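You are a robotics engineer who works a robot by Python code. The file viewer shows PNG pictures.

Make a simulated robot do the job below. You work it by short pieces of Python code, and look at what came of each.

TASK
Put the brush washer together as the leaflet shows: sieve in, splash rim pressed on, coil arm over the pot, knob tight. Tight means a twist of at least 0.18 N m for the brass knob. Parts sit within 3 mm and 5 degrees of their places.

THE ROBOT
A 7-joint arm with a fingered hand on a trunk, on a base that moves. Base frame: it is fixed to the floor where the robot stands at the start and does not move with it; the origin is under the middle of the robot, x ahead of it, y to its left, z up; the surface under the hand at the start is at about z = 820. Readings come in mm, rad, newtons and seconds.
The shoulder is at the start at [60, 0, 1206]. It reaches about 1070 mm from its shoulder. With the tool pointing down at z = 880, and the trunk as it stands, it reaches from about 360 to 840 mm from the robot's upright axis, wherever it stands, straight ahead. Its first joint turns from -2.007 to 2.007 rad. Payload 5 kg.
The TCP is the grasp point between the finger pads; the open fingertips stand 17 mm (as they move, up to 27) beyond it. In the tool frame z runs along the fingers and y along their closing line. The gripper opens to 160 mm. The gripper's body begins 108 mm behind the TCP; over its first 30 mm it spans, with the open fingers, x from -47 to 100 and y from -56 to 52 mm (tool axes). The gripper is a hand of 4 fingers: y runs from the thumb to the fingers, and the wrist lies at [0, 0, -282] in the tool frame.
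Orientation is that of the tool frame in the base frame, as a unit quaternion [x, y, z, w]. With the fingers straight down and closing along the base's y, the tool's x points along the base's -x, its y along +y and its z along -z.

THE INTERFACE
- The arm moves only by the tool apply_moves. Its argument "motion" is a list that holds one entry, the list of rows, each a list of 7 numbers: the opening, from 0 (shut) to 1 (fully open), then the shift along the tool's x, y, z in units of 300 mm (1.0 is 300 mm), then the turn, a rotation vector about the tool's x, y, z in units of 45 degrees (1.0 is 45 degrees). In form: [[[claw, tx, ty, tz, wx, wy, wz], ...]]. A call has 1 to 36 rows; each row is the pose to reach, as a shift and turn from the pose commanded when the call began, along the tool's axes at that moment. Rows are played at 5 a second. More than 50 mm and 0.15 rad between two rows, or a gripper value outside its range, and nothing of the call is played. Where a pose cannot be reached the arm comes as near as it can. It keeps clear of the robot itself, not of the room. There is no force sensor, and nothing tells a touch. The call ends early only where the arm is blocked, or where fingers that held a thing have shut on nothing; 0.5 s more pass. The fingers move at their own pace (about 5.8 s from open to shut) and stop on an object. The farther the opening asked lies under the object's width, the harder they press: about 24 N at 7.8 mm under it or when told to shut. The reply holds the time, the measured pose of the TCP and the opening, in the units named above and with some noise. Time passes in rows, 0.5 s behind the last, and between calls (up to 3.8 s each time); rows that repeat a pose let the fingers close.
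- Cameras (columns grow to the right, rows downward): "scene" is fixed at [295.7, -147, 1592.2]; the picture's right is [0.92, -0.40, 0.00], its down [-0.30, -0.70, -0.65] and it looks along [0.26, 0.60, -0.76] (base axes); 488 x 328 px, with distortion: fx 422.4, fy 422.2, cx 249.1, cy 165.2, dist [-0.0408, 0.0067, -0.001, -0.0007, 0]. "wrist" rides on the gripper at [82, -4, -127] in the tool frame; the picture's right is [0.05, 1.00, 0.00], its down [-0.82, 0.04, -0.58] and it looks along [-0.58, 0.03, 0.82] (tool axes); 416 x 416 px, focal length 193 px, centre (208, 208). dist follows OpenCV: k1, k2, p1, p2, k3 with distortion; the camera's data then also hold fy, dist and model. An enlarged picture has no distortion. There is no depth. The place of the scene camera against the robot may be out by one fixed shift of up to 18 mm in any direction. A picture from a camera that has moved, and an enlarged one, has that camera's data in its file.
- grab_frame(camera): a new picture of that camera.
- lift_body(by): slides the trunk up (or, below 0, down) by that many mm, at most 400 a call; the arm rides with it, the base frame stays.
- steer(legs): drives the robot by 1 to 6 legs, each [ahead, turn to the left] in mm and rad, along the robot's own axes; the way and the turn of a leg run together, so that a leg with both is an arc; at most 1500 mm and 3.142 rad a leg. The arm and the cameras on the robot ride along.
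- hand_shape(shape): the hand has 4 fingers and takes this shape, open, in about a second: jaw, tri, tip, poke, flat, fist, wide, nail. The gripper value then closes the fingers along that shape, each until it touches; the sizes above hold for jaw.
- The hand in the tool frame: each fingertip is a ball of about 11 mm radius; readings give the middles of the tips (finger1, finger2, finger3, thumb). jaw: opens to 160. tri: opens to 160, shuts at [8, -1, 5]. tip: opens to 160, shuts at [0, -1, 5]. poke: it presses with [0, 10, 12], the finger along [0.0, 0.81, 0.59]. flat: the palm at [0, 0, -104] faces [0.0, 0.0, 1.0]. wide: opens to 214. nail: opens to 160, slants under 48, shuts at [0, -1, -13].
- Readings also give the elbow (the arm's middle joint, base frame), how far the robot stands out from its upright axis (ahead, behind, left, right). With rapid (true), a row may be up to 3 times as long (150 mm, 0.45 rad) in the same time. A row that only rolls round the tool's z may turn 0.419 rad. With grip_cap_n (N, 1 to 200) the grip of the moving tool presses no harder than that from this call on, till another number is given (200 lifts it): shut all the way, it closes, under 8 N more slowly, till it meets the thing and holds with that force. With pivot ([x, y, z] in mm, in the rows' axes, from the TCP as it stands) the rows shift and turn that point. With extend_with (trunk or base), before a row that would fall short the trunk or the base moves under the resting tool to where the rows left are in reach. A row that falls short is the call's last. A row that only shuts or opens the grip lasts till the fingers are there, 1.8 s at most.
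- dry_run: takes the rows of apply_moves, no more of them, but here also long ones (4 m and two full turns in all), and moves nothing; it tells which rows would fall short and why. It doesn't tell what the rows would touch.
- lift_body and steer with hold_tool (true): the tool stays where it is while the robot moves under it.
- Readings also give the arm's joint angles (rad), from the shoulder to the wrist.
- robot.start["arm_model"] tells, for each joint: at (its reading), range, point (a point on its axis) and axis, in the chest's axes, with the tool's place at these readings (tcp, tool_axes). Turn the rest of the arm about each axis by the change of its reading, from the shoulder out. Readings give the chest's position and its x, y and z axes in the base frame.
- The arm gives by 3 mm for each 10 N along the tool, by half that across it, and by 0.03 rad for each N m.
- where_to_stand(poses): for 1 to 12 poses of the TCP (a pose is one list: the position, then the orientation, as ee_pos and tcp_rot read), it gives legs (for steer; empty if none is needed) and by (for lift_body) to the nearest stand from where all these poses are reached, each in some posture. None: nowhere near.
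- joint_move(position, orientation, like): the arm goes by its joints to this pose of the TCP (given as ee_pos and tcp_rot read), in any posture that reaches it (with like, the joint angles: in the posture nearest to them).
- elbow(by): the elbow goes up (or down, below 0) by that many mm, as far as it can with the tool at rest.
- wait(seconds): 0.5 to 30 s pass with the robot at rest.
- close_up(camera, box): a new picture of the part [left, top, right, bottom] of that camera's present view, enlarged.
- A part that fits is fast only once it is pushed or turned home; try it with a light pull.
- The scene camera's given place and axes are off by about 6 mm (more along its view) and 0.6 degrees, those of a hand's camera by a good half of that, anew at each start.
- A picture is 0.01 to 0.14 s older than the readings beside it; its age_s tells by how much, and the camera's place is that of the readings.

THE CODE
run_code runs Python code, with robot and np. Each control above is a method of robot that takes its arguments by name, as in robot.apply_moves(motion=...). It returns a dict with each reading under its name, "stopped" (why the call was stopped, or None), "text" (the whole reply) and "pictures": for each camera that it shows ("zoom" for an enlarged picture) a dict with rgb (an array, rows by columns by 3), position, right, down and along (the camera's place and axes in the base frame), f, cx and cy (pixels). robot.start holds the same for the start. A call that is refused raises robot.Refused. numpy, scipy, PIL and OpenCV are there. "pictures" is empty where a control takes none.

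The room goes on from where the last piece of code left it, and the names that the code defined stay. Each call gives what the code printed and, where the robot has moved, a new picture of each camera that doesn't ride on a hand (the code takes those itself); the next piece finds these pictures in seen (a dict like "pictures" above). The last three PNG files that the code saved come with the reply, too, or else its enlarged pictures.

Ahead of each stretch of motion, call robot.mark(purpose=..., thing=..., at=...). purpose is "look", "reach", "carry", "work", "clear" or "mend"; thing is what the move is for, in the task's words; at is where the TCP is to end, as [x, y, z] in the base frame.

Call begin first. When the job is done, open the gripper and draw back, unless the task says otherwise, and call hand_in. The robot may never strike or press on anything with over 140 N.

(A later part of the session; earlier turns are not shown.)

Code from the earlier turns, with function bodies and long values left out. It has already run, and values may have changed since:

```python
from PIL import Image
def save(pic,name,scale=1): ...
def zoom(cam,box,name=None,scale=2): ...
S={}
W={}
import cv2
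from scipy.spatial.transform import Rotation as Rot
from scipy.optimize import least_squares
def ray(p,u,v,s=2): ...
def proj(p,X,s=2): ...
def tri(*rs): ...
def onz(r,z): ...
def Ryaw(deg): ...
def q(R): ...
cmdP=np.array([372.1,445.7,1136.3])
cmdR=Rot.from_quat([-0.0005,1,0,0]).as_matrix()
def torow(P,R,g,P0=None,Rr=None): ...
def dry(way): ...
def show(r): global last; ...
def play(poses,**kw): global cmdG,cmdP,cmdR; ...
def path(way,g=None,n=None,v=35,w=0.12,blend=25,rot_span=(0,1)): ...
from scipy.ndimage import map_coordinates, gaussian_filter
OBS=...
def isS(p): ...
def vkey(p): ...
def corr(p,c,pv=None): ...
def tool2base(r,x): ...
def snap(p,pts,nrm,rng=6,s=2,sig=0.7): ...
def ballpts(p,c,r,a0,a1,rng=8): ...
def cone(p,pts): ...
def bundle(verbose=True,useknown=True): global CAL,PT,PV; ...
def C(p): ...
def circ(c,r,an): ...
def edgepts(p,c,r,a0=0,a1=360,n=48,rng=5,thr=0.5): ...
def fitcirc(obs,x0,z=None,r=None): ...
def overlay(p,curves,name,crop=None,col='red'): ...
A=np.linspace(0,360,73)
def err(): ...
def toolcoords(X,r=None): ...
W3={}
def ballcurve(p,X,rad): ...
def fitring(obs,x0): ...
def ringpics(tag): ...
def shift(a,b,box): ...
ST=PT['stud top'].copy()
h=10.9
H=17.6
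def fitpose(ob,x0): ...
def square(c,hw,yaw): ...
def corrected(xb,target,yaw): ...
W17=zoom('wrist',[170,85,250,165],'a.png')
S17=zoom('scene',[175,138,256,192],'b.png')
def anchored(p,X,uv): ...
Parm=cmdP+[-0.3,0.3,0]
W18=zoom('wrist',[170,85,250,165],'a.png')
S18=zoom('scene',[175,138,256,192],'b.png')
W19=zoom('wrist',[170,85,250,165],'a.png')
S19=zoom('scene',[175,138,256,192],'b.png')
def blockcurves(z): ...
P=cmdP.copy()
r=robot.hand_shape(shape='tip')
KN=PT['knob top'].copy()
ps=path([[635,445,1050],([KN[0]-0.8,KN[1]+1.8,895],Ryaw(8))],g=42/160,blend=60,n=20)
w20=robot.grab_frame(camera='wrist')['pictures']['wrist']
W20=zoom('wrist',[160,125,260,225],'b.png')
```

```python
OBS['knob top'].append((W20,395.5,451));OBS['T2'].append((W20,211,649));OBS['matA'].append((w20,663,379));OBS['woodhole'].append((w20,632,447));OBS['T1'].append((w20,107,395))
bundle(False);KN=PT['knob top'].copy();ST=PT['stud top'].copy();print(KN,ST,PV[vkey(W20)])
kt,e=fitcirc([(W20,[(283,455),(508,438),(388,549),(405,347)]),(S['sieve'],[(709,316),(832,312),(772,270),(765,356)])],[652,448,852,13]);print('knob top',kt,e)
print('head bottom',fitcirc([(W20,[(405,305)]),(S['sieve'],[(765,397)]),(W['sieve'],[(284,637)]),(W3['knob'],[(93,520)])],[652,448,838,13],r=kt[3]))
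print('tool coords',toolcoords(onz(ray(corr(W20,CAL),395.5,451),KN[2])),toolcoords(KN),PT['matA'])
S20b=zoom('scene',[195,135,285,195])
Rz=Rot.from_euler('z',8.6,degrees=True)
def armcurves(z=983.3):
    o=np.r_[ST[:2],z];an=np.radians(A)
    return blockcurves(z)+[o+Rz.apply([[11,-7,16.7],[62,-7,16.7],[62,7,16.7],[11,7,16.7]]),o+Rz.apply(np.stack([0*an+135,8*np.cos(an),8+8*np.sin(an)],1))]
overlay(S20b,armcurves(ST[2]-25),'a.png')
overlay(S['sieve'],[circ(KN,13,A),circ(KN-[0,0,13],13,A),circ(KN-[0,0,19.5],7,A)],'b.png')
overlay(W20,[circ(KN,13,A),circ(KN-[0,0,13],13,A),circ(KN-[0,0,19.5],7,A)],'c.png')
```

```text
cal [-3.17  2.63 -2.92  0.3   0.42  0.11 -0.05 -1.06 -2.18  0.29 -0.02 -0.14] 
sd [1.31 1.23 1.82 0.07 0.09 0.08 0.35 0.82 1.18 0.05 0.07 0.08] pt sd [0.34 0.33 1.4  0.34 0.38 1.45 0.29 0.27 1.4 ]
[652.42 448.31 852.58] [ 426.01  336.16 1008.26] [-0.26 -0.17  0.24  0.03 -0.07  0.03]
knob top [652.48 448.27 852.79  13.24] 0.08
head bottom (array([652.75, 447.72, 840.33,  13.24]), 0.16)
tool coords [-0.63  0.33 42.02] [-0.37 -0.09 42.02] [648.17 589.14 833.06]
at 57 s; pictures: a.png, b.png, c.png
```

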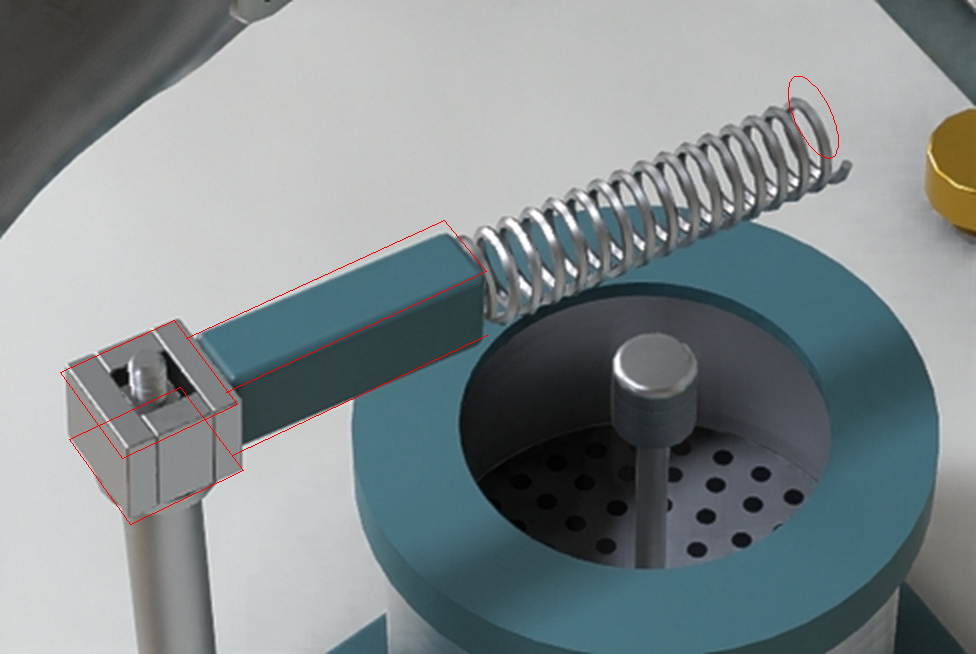

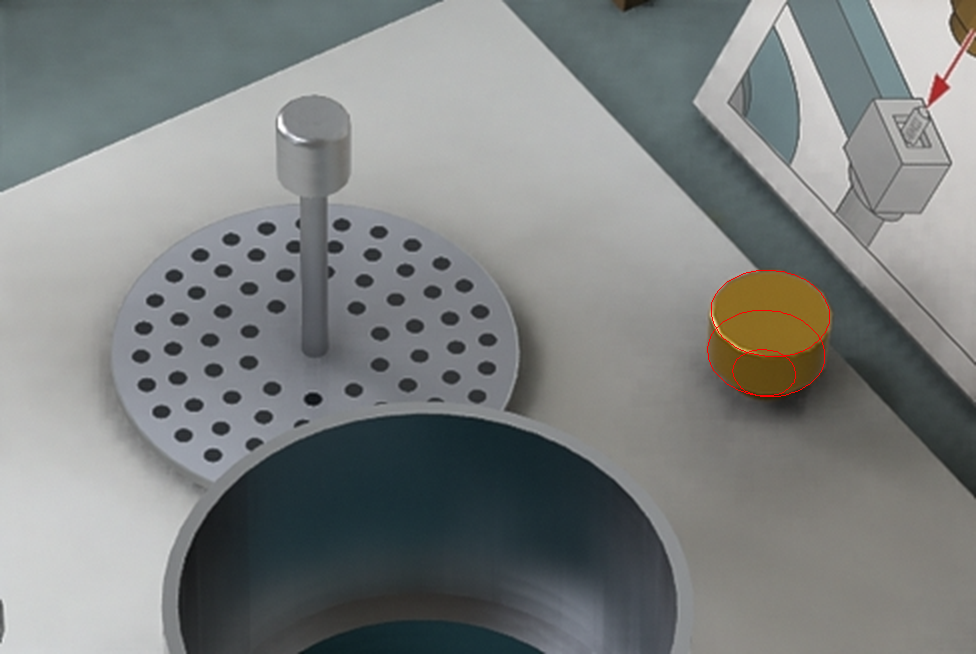

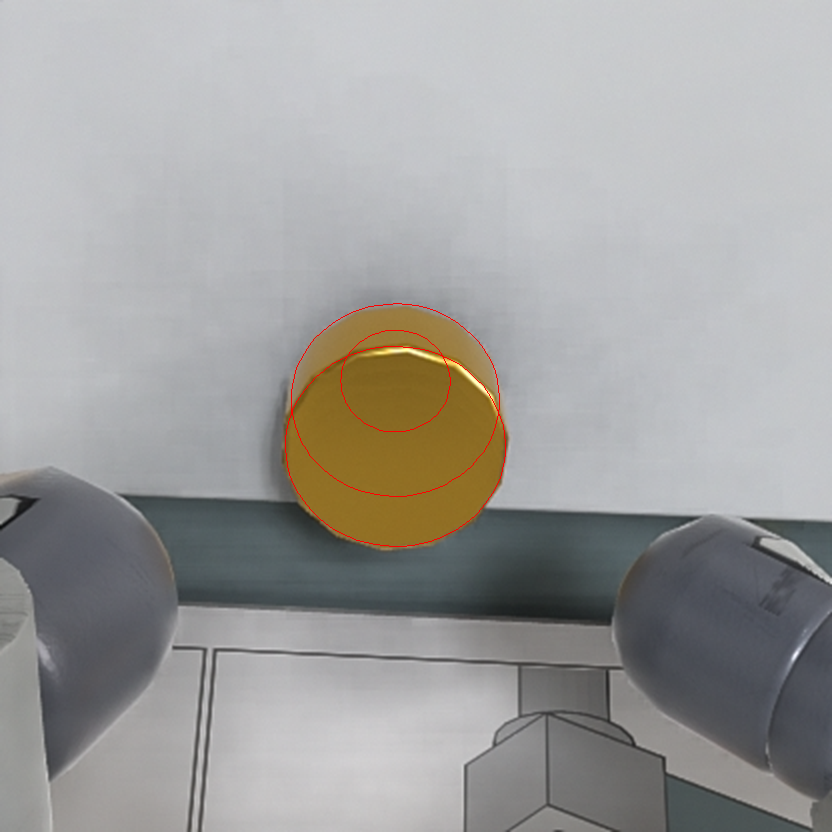

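```python
P=cmdP+cmdR@np.array([-0.3,0.4,0])+[0,0,-42.4]
r21=play(path([(P,cmdR)],n=5,g=38/160))
W21=zoom('wrist',[160,145,260,245],'a.png')
S21=zoom('scene',[245,115,326,169],'b.png')
def knobmask(p):
    hsv=cv2.cvtColor(cv2.resize(p['rgb'].astype(np.uint8),None,fx=2,fy=2,interpolation=cv2.INTER_CUBIC),cv2.COLOR_RGB2HSV)
    return (hsv[...,0]>12)&(hsv[...,0]<32)&(hsv[...,1]>110)
overlay(W21,[circ(KN,13.2,A),circ(KN-[0,0,12.5],13.2,A),tool2base(r21,[0,0,0])[None]],'a.png');print(toolcoords(KN))
```

```text
stopped None t 58.6 pos [653.3, 450.7, 852.3] err [ 1.31  0.19 -0.3 ] roterr(deg,base) [0.2  0.36 0.15] w 37.2
  tips [[30.3, 117.9, -8.9], [0.1, 29.5, 7.3], [-29.6, 125.1, -15.0], [-0.9, -33.3, 3.3]] q [-0.522, 1.276, 0.319, 0.815, -0.698, 1.285, -1.29] chest [-0.3, 0.8, 1205.3]
[ 1.21 -2.24 -0.28]
at 59 s; pictures: scene, b.png, a.png
```

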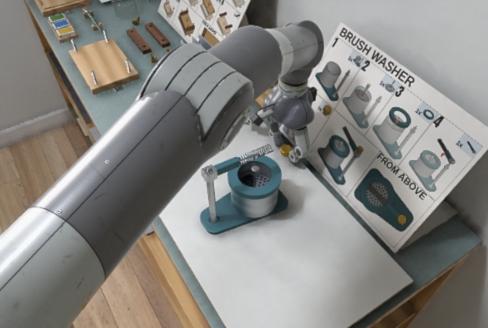

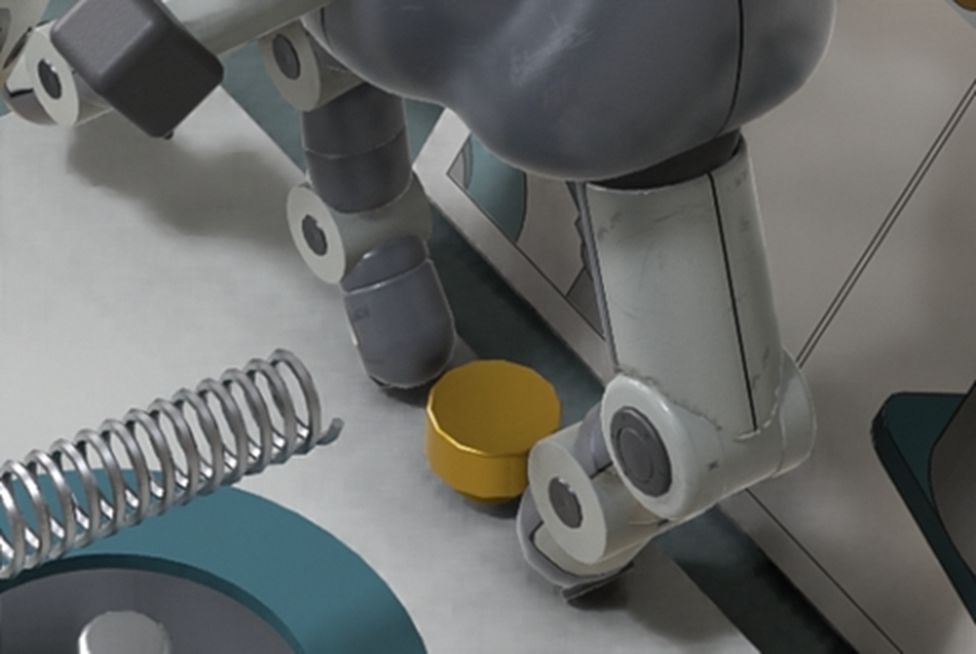

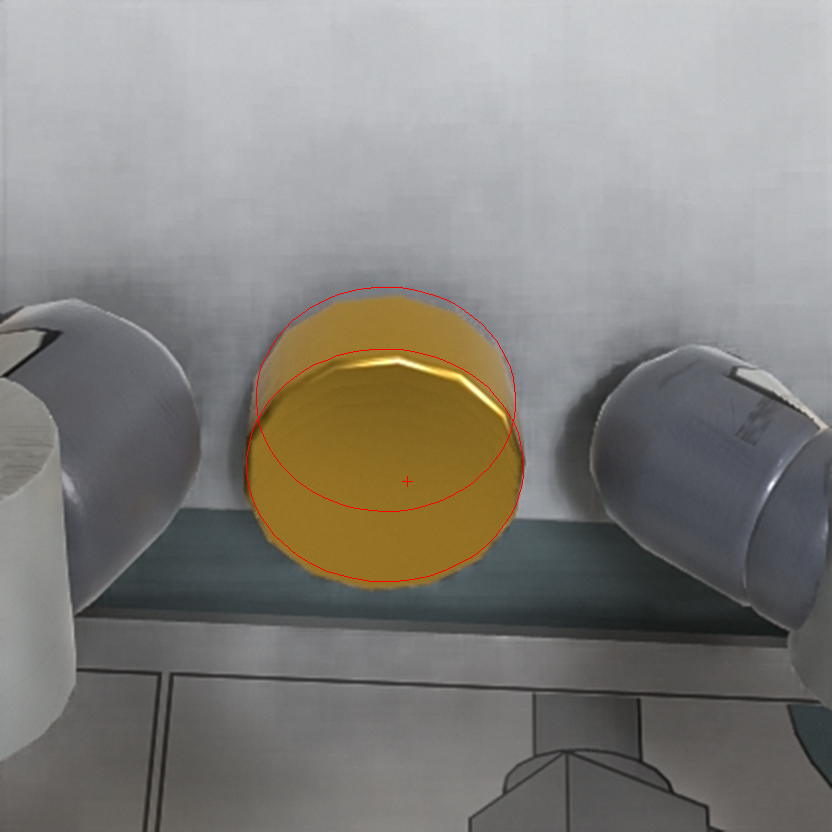

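```python
P=cmdP+cmdR@np.array([0.2,-0.8,0])
r22=play([(P,cmdR,0.0)]*3,grip_cap_n=15)
W22=zoom('wrist',[160,145,260,245],'a.png')
S22=zoom('scene',[245,115,326,169],'b.png')
Rk=Ryaw(105)
tgt=ST+[0,0,28]-Rk@np.array([0,-1.2,0])
ps=path([cmdP+[-8,0,195],[470,358,1062],tgt+[0,0,16],(tgt-[0.4,-0.5,-0.6],Rk)],v=34,blend=45,w=0.145,rot_span=(0.25,0.95))
print(len(ps),robot.dry_run(motion=[[torow(*x) for x in ps]+[torow(tgt-[0,0,12],Ryaw(y),0) for y in(105,30,-45,-120,-170,-210)]])['text'])
```

```text
stopped None t 60.5 pos [651.3, 449.4, 851.3] err [-0.6  -0.29 -1.3 ] roterr(deg,base) [0.2  0.36 0.15] w 21.5
  tips [[29.8, 104.1, -0.1], [0.1, 19.8, 6.1], [-30.5, 102.6, 1.3], [0.0, -23.8, 3.9]] q [-0.52, 1.274, 0.319, 0.822, -0.698, 1.279, -1.286] chest [-0.4, 0.8, 1205.3]
26 every row is in reach
fingertips at the last pose, as now bent (base frame): [[399.0, 230.0, 1024.0], [415.0, 318.0, 1018.0], [348.0, 262.0, 1023.0], [437.0, 356.0, 1020.0]]
at 60 s; pictures: scene, a.png, b.png
```

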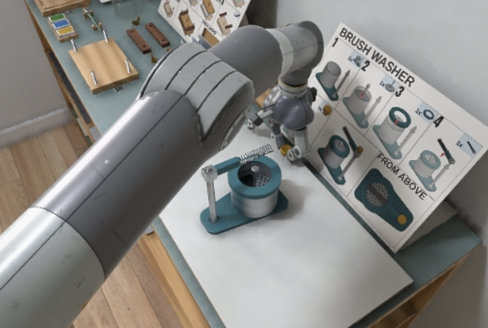

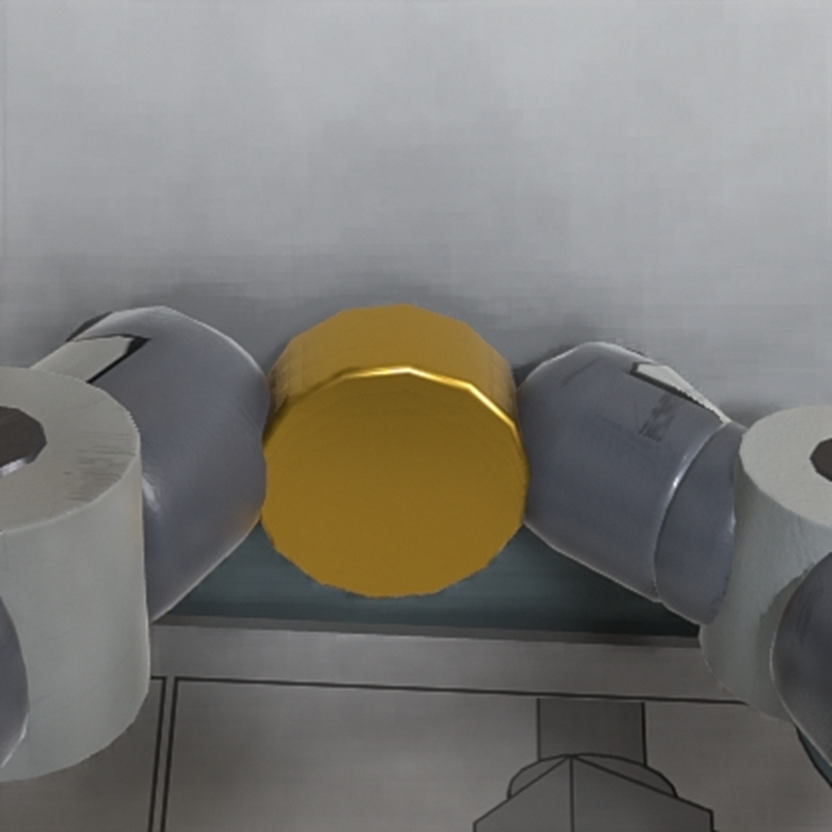

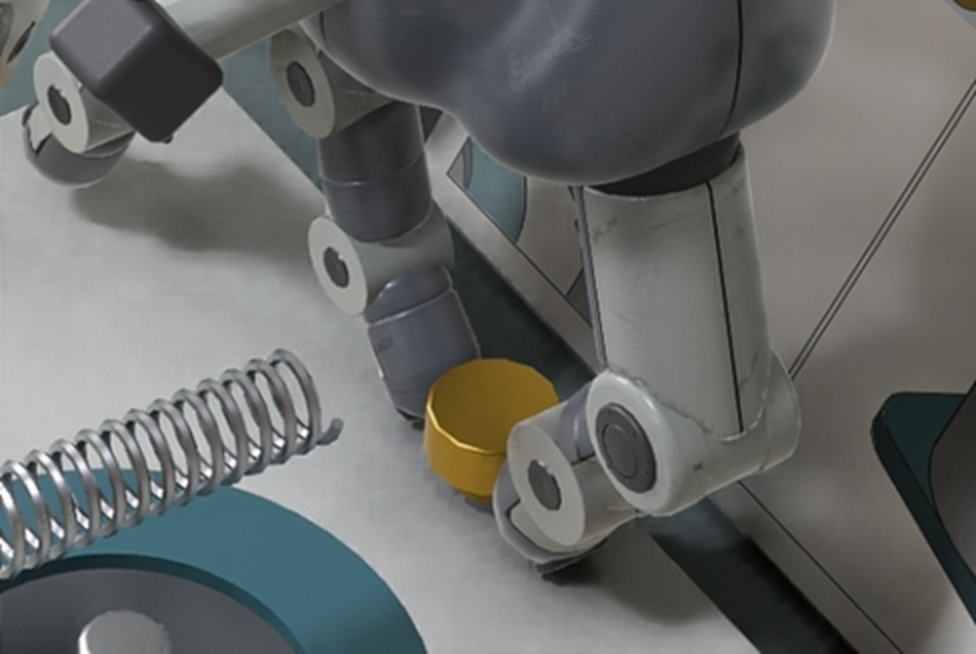

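```python
robot.mark(purpose='carry',thing='brass knob',at=[tgt[0],tgt[1],1027])
r23=play(ps)
W23=zoom('wrist',[160,130,260,230],'a.png')
w23=robot.grab_frame(camera='wrist')['pictures']['wrist'];save(w23,'c.png',2)
S23=zoom('scene',[170,138,251,192],'b.png')
```

```text
stopped None t 66.0 pos [425.9, 336.2, 1036.9] err [ 1.45 -0.15  0.04] roterr(deg,base) [-0.18  0.14 -0.3 ] w 21.5
  tips [[30.1, 97.5, 4.2], [0.1, 19.8, 6.1], [-29.8, 98.0, 3.5], [0.0, -23.8, 3.9]] q [-0.103, 0.49, 0.784, 1.927, -0.723, 1.059, -2.578] chest [-0.4, 0.6, 1205.3]
at 66 s; pictures: scene, a.png, c.png, b.png
```

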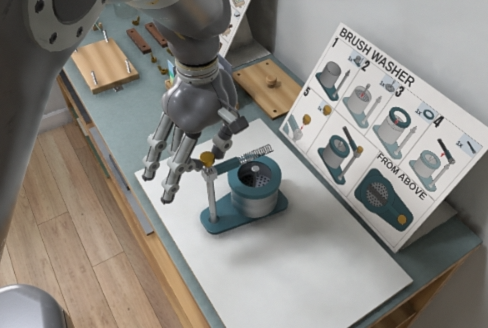

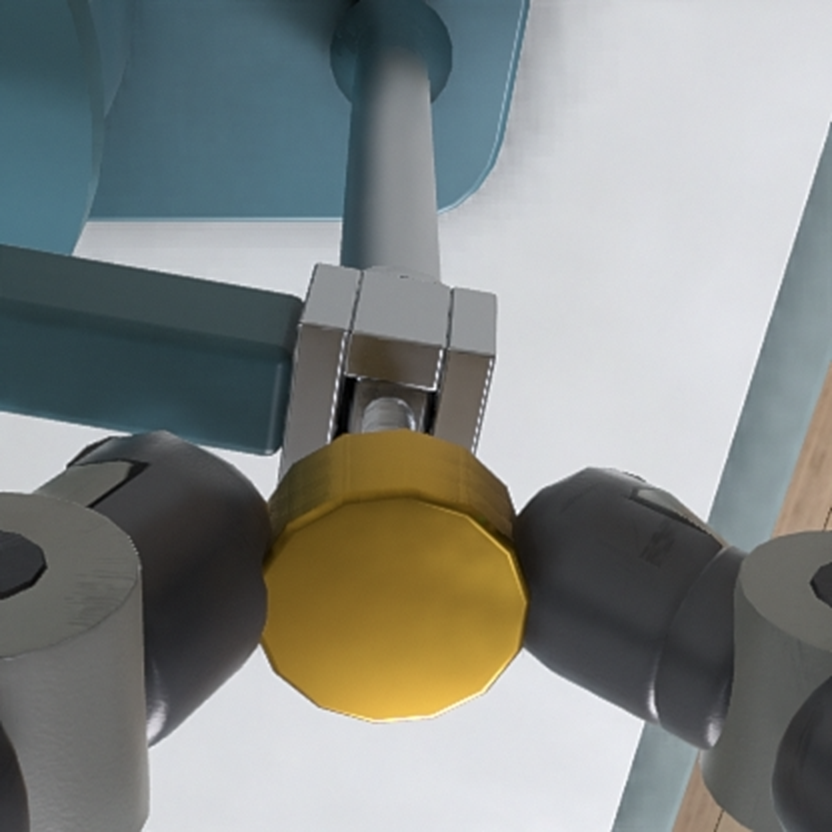

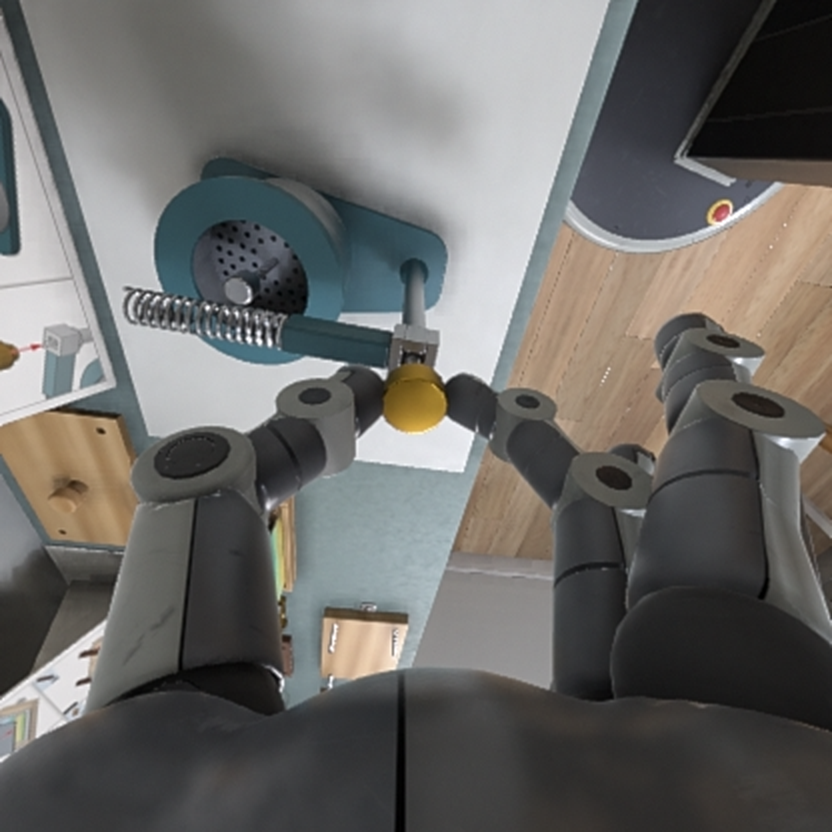

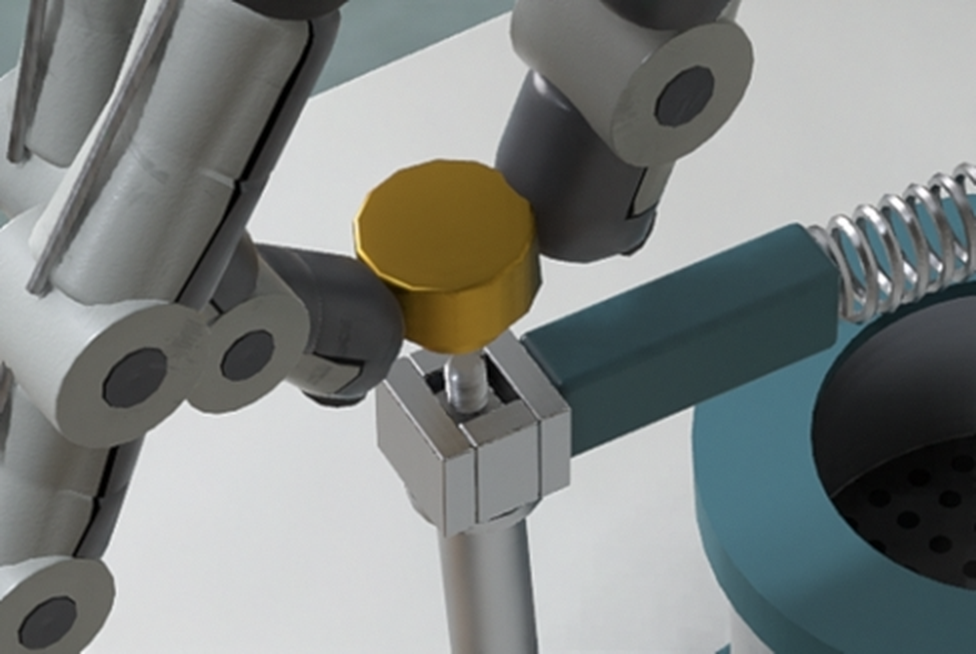

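```python
W23b=zoom('wrist',[85,110,155,180],'c.png')
W23c=zoom('wrist',[175,105,245,175])
W23d=zoom('wrist',[200,200,270,270])
W23e=zoom('wrist',[20,165,90,235])
im=np.vstack([np.hstack([W23b['rgb'],W23c['rgb']]),np.hstack([W23d['rgb'],W23e['rgb']])]);save(im,'c.png',1)
```

```text
at 66 s; pictures: c.png
```

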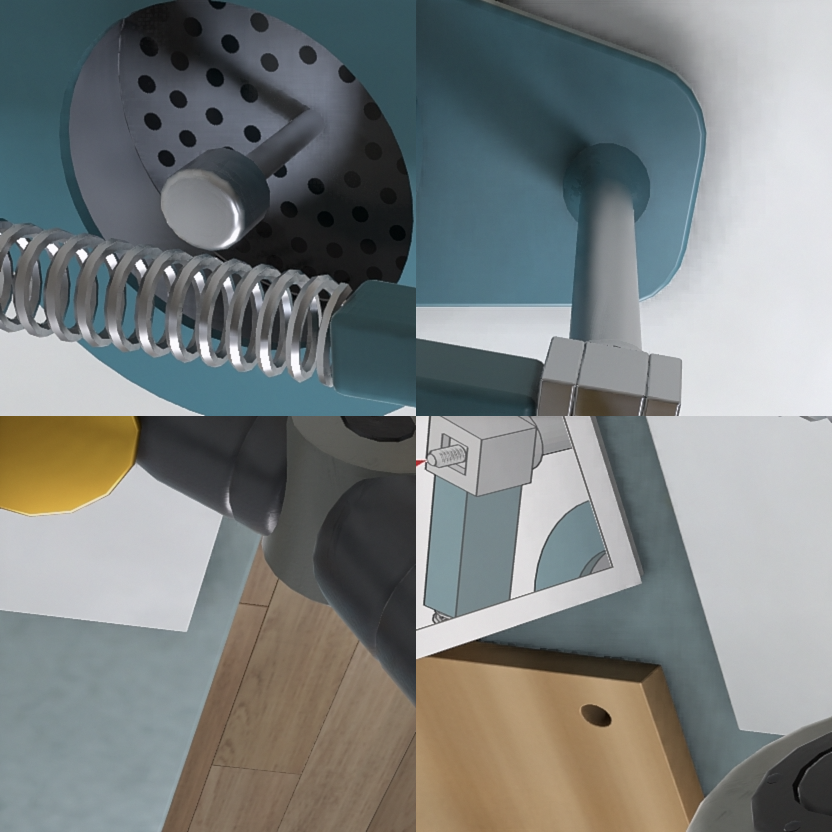

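```python
OBS['sieve top2'].append((W23b,400,421));OBS['post foot'].append((W23c,2*(606.5-416),2*187.5));OBS['matB'].append((W23d,2*186,2*(632-416)))
OBS['frame corner'].append((W23e,2*(612-416),2*(567-416)));OBS['leaf corner'].append((W23e,2*(640-416),2*(583-416)));OBS['woodhole'].append((W23e,2*(596-416),2*(716-416)));OBS['matA'].append((W23e,2*(739-416),2*(729.5-416)))
OBS['bk1']=[(W23,496,356),(S23,444,462)];OBS['bk2']=[(W23,300,322),(S23,571,409)];OBS['bk3']=[(W23,496,294),(S23,446,537)];OBS['bk4']=[(W23,316,263),(S23,569,484)]
bundle(False);ST=PT['stud top'].copy();print(ST,PV[vkey(W23)],[PT['bk%d'%i] for i in(1,2,3,4)])
def knobcurves(x,n=A):
    R_=Rot.from_euler('xy',x[3:5],degrees=True)
    return [x[:3]+R_.apply(circ([0,0,-dz],r_,n)) for dz,r_ in((0.4,13.25),(12.6,13.25),(19.7,7))]
def silpts(p,keep):
    m=knobmask(p).astype(np.uint8);m=cv2.morphologyEx(m,cv2.MORPH_CLOSE,np.ones((11,11),np.uint8))
    c=max(cv2.findContours(m,cv2.RETR_EXTERNAL,cv2.CHAIN_APPROX_NONE)[0],key=cv2.contourArea)[:,0].astype(float)+0.5
    c=c[::6];cen=c.mean(0);n=(c-cen)/np.linalg.norm(c-cen,axis=1)[:,None]
    c,_=snap(p,c,n,4)
    return np.array([a for a in c if keep(*a)])
def fitknob(obs,x0,zprior=None):
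    def f(x):
        cv_=np.vstack(knobcurves(x));out=[]
        for pc,pts in obs:
            hull=cv2.convexHull(proj(pc,cv_).astype(np.float32),returnPoints=False)[:,0];Q=proj(pc,cv_)[hull];E=np.roll(Q,-1,0)-Q;L=np.linalg.norm(E,axis=1);ok=L>1e-6
            N=np.stack([E[ok,1],-E[ok,0]],1)/L[ok,None];N*=np.sign(np.sum((Q[ok]-Q.mean(0))*N,1))[:,None]
            out.append(np.max(pts@N.T-np.sum(Q[ok]*N,1),1))
        if zprior: out.append([(x[2]-zprior)*4])
        return np.concatenate(out)
    s=least_squares(f,np.array(x0,float),loss='soft_l1');return s.x,np.std(s.fun)
pw=silpts(W23,lambda u,v: v<505 or v>635);psn=silpts(S23,lambda u,v: not(u<410 and v>255) and not(u>490 and v<260))
xk,e=fitknob([(C(W23),pw),(C(S23),psn)],[426,336,1037.5,0,0]);print(xk,e)
kb=xk[:3]+Rot.from_euler('xy',xk[3:5],degrees=True).apply([0,0,-19.7]);print('bottom',kb,kb-ST,toolcoords(xk[:3]))
xk2,e=fitknob([(C(W23),pw),(C(S23),psn)],[426,336,1037.5,0,0],1037.7);print(xk2,e)
ex=[circ(ST,3,A),circ(ST-[0,0,10],3,A),circ(ST-[0,0,25],11,A),np.array([ST+[0,0,29],ST-[0,0,165]])]
overlay(W23,knobcurves(xk)+ex,'a.png');overlay(S23,knobcurves(xk)+ex,'b.png')
```

```text
cal [-2.29  2.79 -3.82  0.31  0.39  0.1  -0.   -0.92 -1.81  0.28 -0.02 -0.13] 
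sd [1.1  1.04 1.68 0.06 0.08 0.07 0.26 0.81 1.15 0.05 0.05 0.07] pt sd [0.26 0.25 1.4  0.26 0.29 1.44 0.26 0.24 1.4 ]
[ 426.36  336.2  1008.14] [ 0.21  0.09  0.11 -0.02 -0.    0.06] [array([ 418.18,  323.41, 1003.4 ]), array([ 439.52,  326.8 , 1001.79]), array([417.25, 323.18, 986.08]), array([438.4 , 326.61, 984.5 ])]
[ 426.6   336.59 1037.64    6.59    5.83] 2.9717731413044715
bottom [ 424.61  338.85 1018.18] [-1.75  2.65 10.03] [-0.19 -0.77 -0.75]
[ 426.6   336.58 1037.66    6.57    5.82] 2.959961746491927
at 66 s; pictures: a.png, b.png
```

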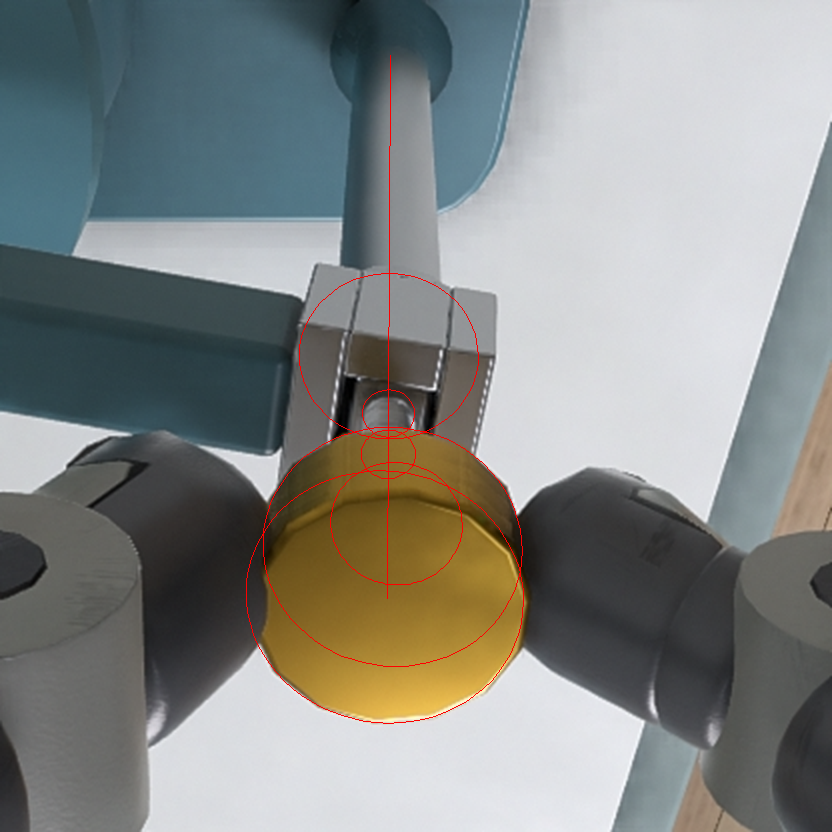

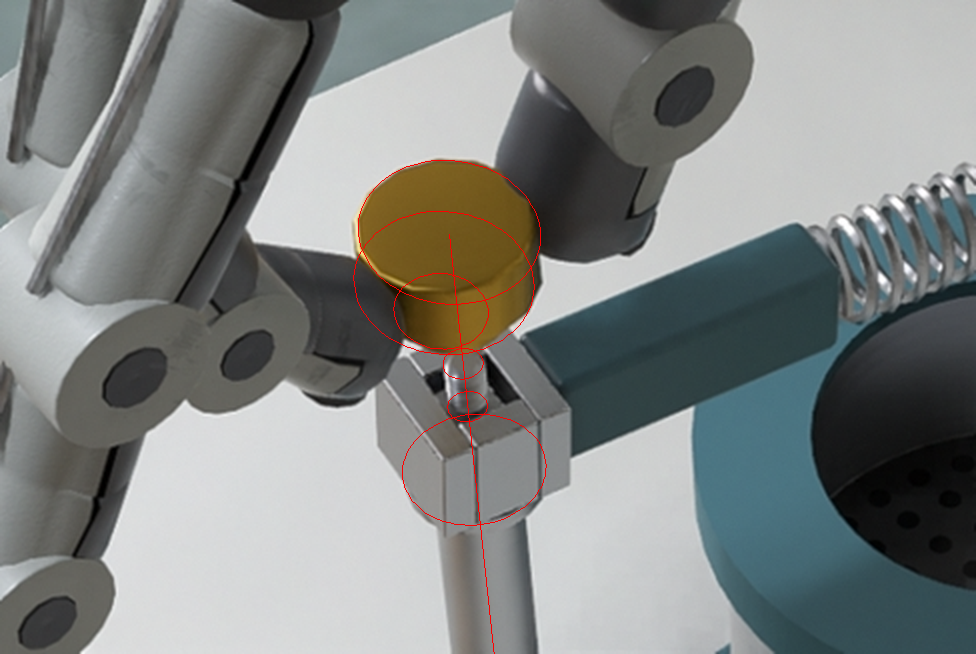

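```python
def crop(p,box,s):
    im=Image.fromarray(p['rgb'].astype(np.uint8));im=im.resize((im.width*2*s,im.height*2*s),Image.LANCZOS);return im.crop([v*s for v in box])
def poly(x,dz,r_,N=16):
    R_=Rot.from_euler('xy',x[3:5],degrees=True);return x[:3]+R_.apply(circ([0,0,-dz],r_,x[5]+np.arange(N+1)*360/N))
def dseg(Q,pts):
    a=Q[:-1][None];e=(Q[1:]-Q[:-1])[None];d=pts[:,None]-a;t=np.clip((d*e).sum(2)/(e*e).sum(2),0,1)
    dist=np.linalg.norm(d-t[...,None]*e,axis=2);k=dist.argmin(1);i=np.arange(len(pts))
    return dist[i,k]*np.sign(d[i,k,0]*e[0,k,1]-d[i,k,1]*e[0,k,0])
crop(W23,[230,400,560,750],3).save('a.png');crop(S23,[330,140,570,380],4).save('b.png')
```

```text
at 66 s; pictures: a.png, b.png
```

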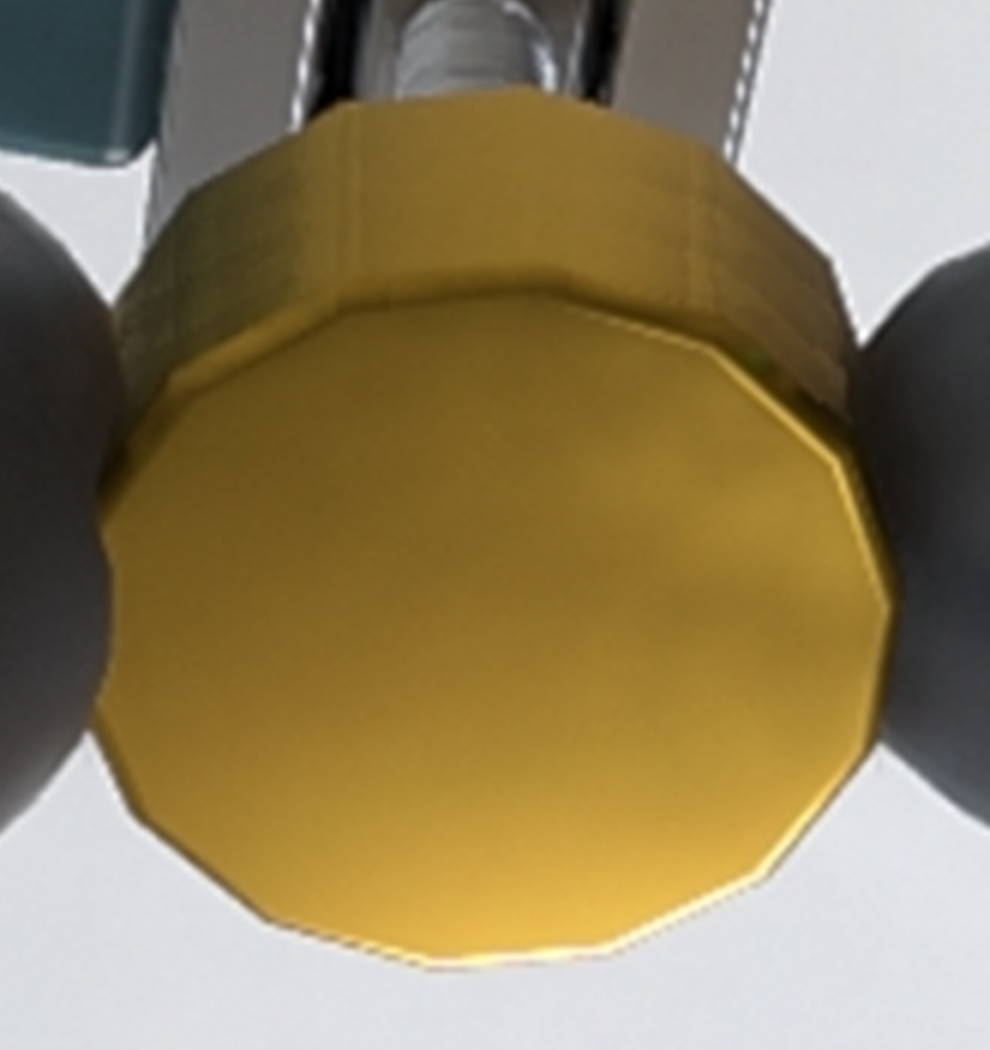

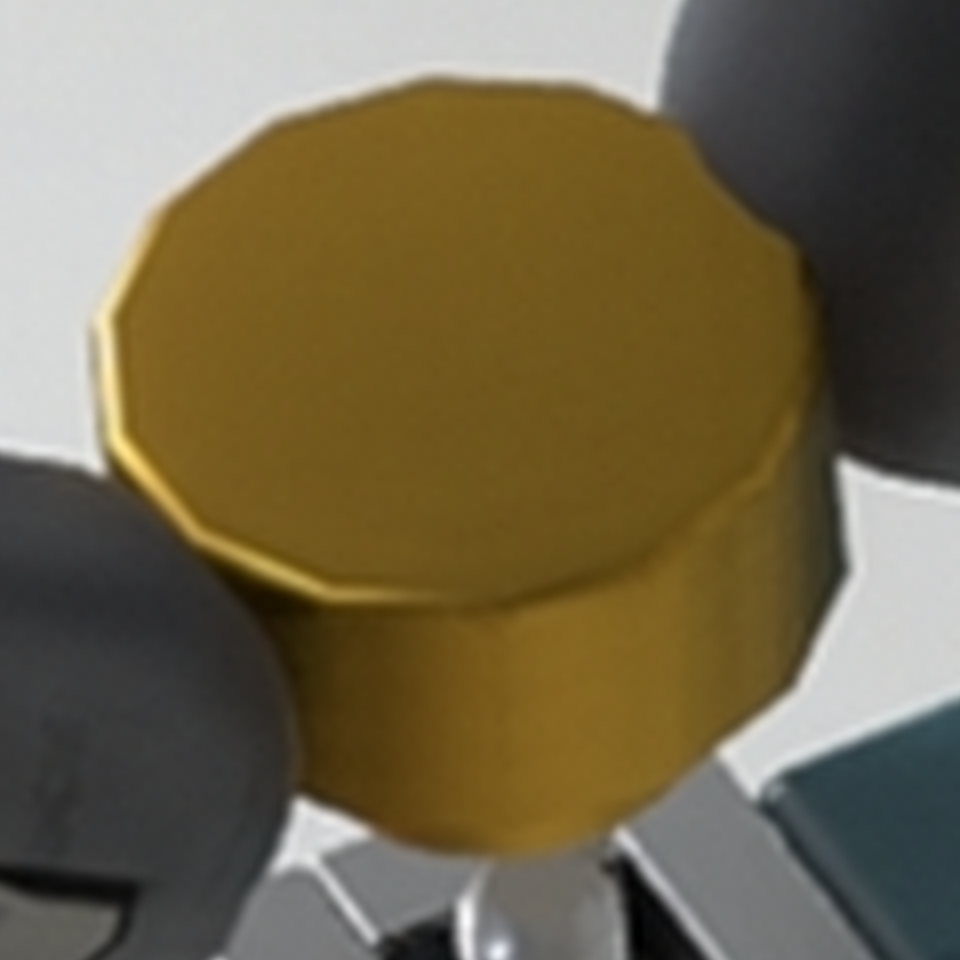

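```python
wt={0:(535,283),1:(712,340),2:(840,455),3:(892,602),4:(870,748),5:(762,875),6:(608,950),7:(432,962),8:(265,915),9:(137,815),12:(175,390),13:(340,305)}
wb={0:(525,84),1:(705,140),2:(828,255),13:(340,102),12:(188,193)}
st_={8:(432,80),9:(583,88),12:(812,365),13:(760,480),0:(645,570),1:(487,610),2:(330,595),3:(195,535),4:(113,440),5:(107,322),6:(162,210),7:(277,126)}
sb={12:(848,570),13:(795,685)}
cw,cs=C(W23),C(S23)
def f(x):
    R_=Rot.from_euler('xy',x[3:5],degrees=True);out=[]
    for pc,D,off,s_,dz,r_ in((cw,wt,(230,400),3,0.2,x[6]),(cw,wb,(230,400),3,x[7],x[6]+0.3),(cs,st_,(330,140),4,0.2,x[6]),(cs,sb,(330,140),4,x[7],x[6]+0.3)):
        for i,uv in D.items():
            out.append(proj(pc,x[:3]+R_.apply(circ([0,0,-dz],r_,np.array([x[5]-i*360/14]))))[0]-(np.array(uv)/s_+off))
    return np.concatenate(out)
s=least_squares(f,[426,336,1037.5,0,0,281,13.2,12.5],loss='soft_l1');xk=s.x;print(xk,np.std(s.fun),np.sqrt(np.diag(np.linalg.inv(s.jac.T@s.jac))))
kb=xk[:3]+Rot.from_euler('xy',xk[3:5],degrees=True).apply([0,0,-19.7]);print('bottom',kb,kb-ST,toolcoords(xk[:3]),toolcoords(kb))
overlay(W23,knobcurves(xk)+ex,'a.png');overlay(S23,knobcurves(xk)+ex,'b.png')
```

```text
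[ 425.97  336.77 1038.95   -0.75   -0.82  280.7    13.09   12.12] 0.9159641972729561 [0.03 0.09 0.14 0.34 0.28 0.15 0.04 0.17]
bottom [ 426.25  336.52 1019.25] [-0.11  0.32 11.11] [-0.53 -0.21 -2.05] [-0.26 -0.48 17.65]
at 66 s; pictures: a.png, b.png
```

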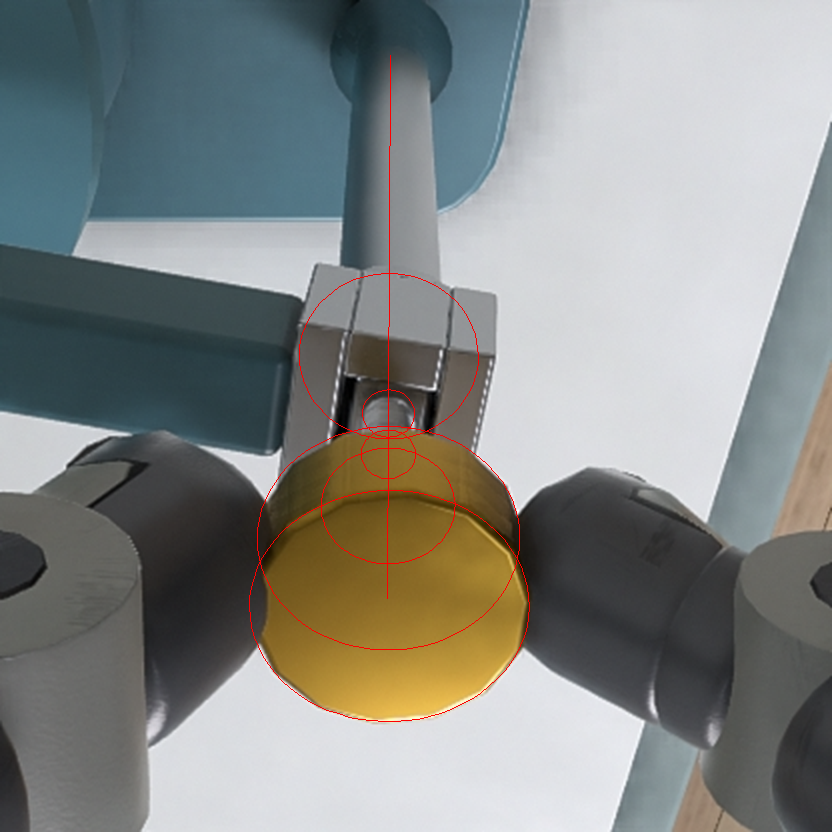

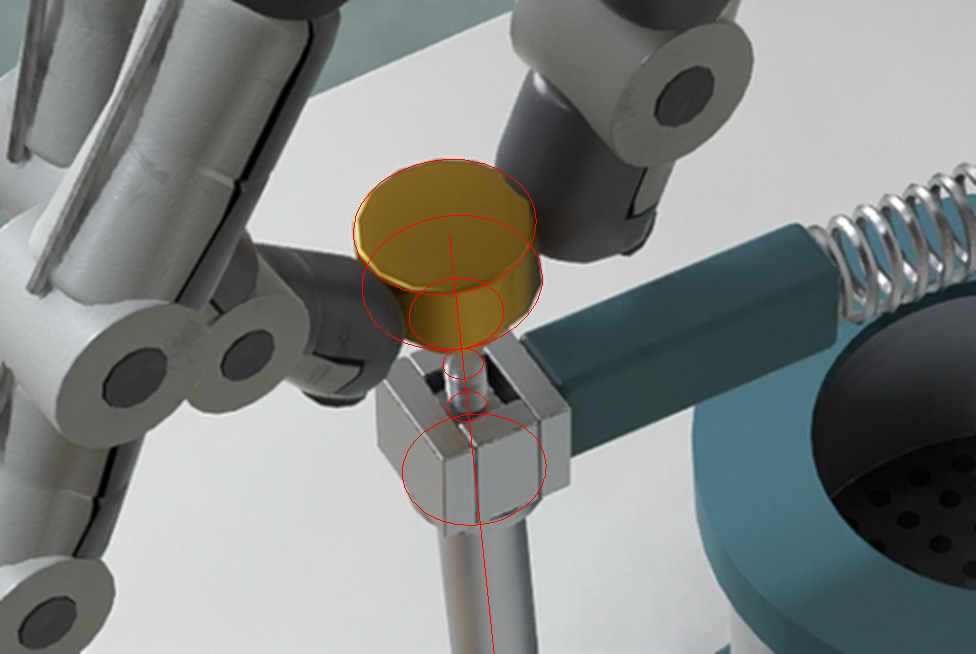

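```python
Pk=cmdP+[0.2,-0.3,0]
r24=play([(Pk+[0,0,-dz],cmdR,0.0) for dz in(1.5,4.5,8,10.5,12.2,13.5)])
W24=zoom('wrist',[160,130,260,230],'a.png')
S24=zoom('scene',[170,138,251,192],'b.png')
def topedge(p):
    m=knobmask(p);m[:,620:]=0;m[:,:300]=0;ys,xs=np.nonzero(m);return ys.min(),ys.max(),xs.min(),xs.max()
print(topedge(S23),topedge(S24),proj(C(S23),[xk[:3],xk[:3]-[0,0,10]]))
print(shift(W23,W24,[280,470,520,735]))
x_=np.r_[ST[:2],xk[2]-11.5,0,0];overlay(S24,knobcurves(x_),'c.png')
```

```text
stopped None t 67.6 pos [426.3, 335.1, 1021.5] err [ 1.65 -0.95 -1.86] roterr(deg,base) [-0.02  0.16 -0.05] w 21.4
  tips [[30.1, 97.5, 4.2], [0.1, 19.8, 6.1], [-29.8, 98.0, 3.5], [0.0, -23.8, 3.9]] q [-0.11, 0.511, 0.773, 1.939, -0.733, 1.023, -2.555] chest [-0.3, 0.7, 1205.3]
(np.int64(33), np.int64(354), np.int64(301), np.int64(538)) (np.int64(131), np.int64(437), np.int64(300), np.int64(548)) [[445.09 224.94]
 [449.98 270.49]]
(array([-1.46, -0.08]), 0.996)
at 68 s; pictures: scene, a.png, b.png, c.png
```

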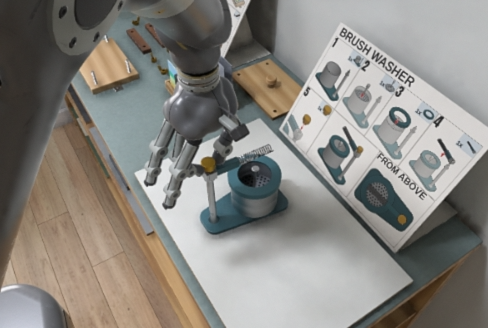

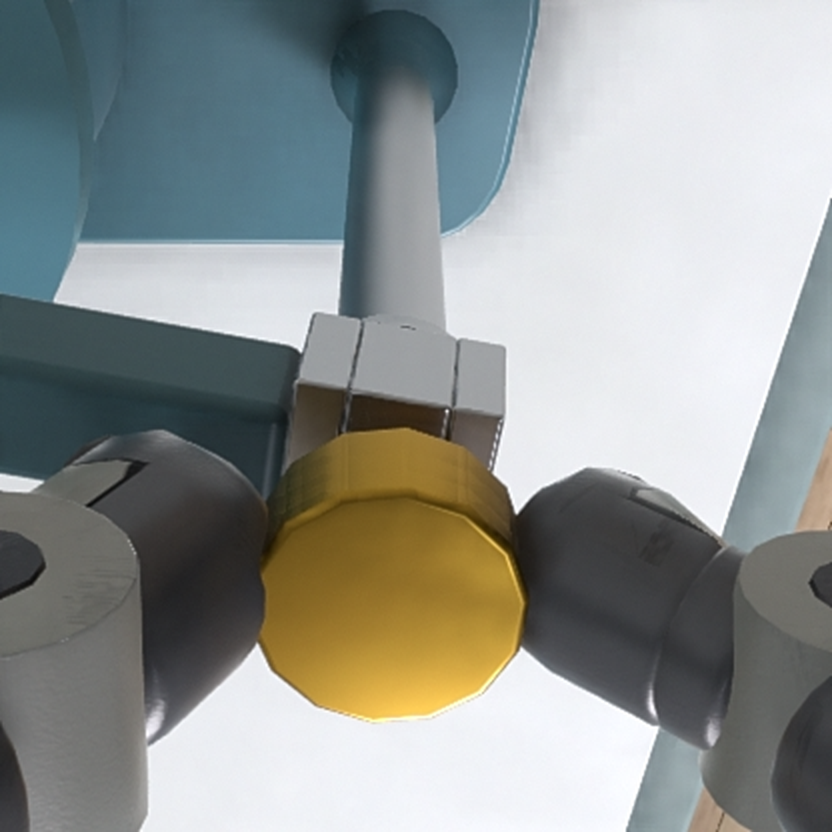

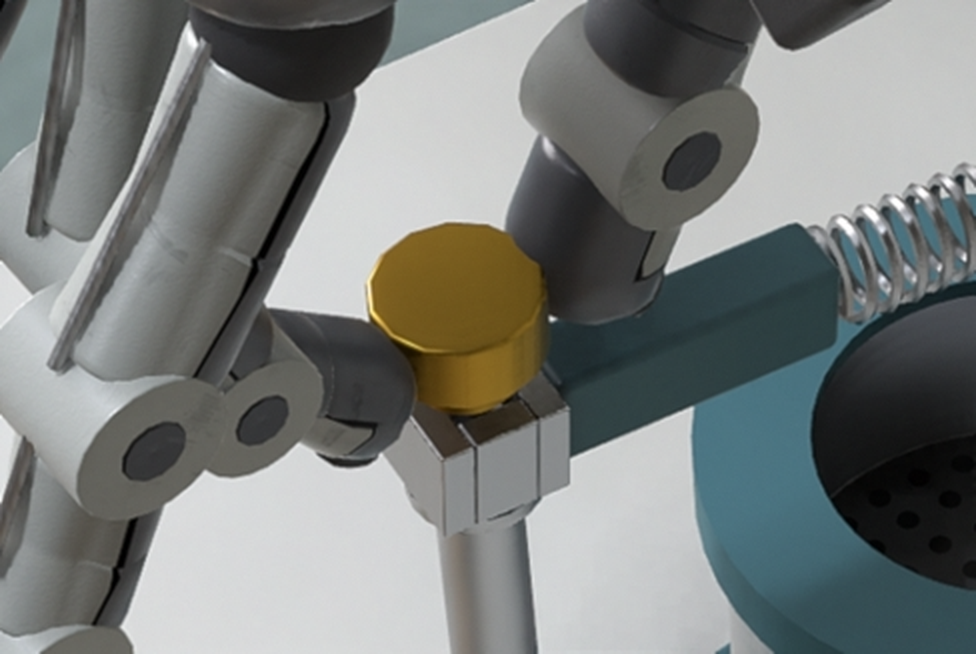

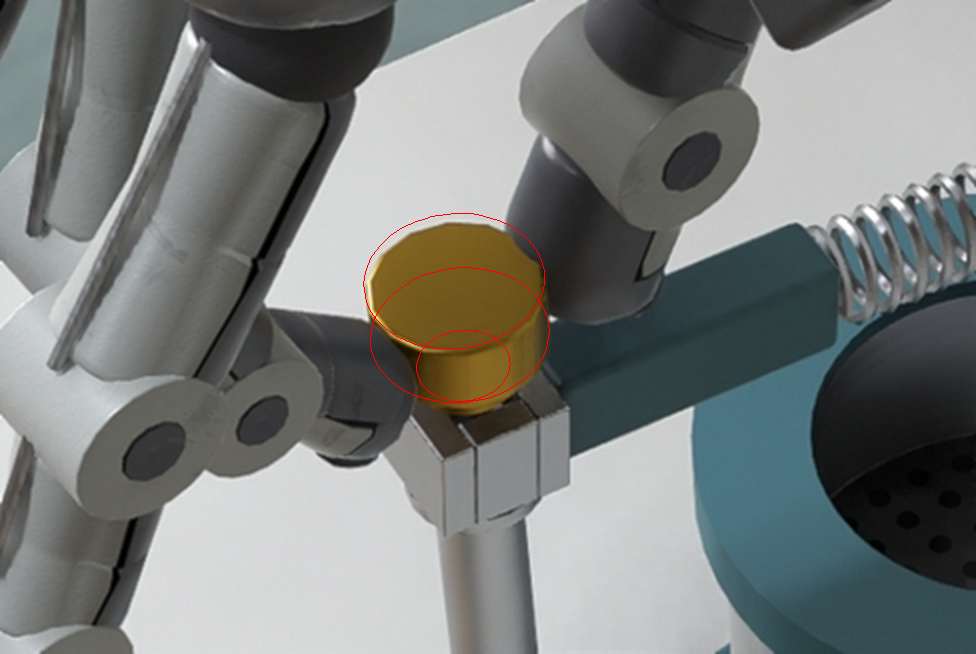

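```python
def knobz(p):
    # height of the knob's top from its far rim in the scene picture
    pc=C(p);best=[]
    an=np.linspace(55,150,30)
    zs=np.arange(1018,1030,0.1);im=gaussian_filter(p['rgb'].astype(float),(0.5,0.5,0));ye=(im[...,0]-im[...,2])/(im[...,0]+im[...,2]+10)
    for z in zs:
        a=proj(pc,circ(np.r_[ST[:2],z],13.1,an))/2-0.5
        best.append(map_coordinates(ye,[a[:,1],a[:,0]],order=1).mean())
    best=np.array(best);return round(float(np.interp(0.25,best[::-1],zs[::-1])),2)
print(knobz(S24))
robot.mark(purpose='work',thing='brass knob',at=[426.3,335.8,1018])
r25=play([(Pk+[0,0,-dz],cmdR,0.0) for dz in(15,16)])
def kpics():
    a=zoom('wrist',[160,130,260,230],'a.png');b=zoom('scene',[170,138,251,192],'b.png');return a,b
W25,S25=kpics();print(knobz(S25),shift(W23,W25,[280,470,520,735]),shift(W24,W25,[290,300,520,425]))
```

```text
1024.87
stopped None t 68.1 pos [425.8, 335.3, 1021.7] err [ 1.15 -0.75  0.84] roterr(deg,base) [ 0.07  0.09 -0.05] w 21.1
  tips [[30.1, 97.5, 4.2], [0.1, 19.8, 6.1], [-29.8, 98.0, 3.5], [0.0, -23.8, 3.9]] q [-0.108, 0.511, 0.773, 1.941, -0.733, 1.019, -2.555] chest [-0.5, 0.6, 1205.4]
1024.87 (array([-1.38,  2.49]), 0.995) (array([0.28, 2.09]), 0.998)
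at 68 s; pictures: scene, a.png, b.png
```

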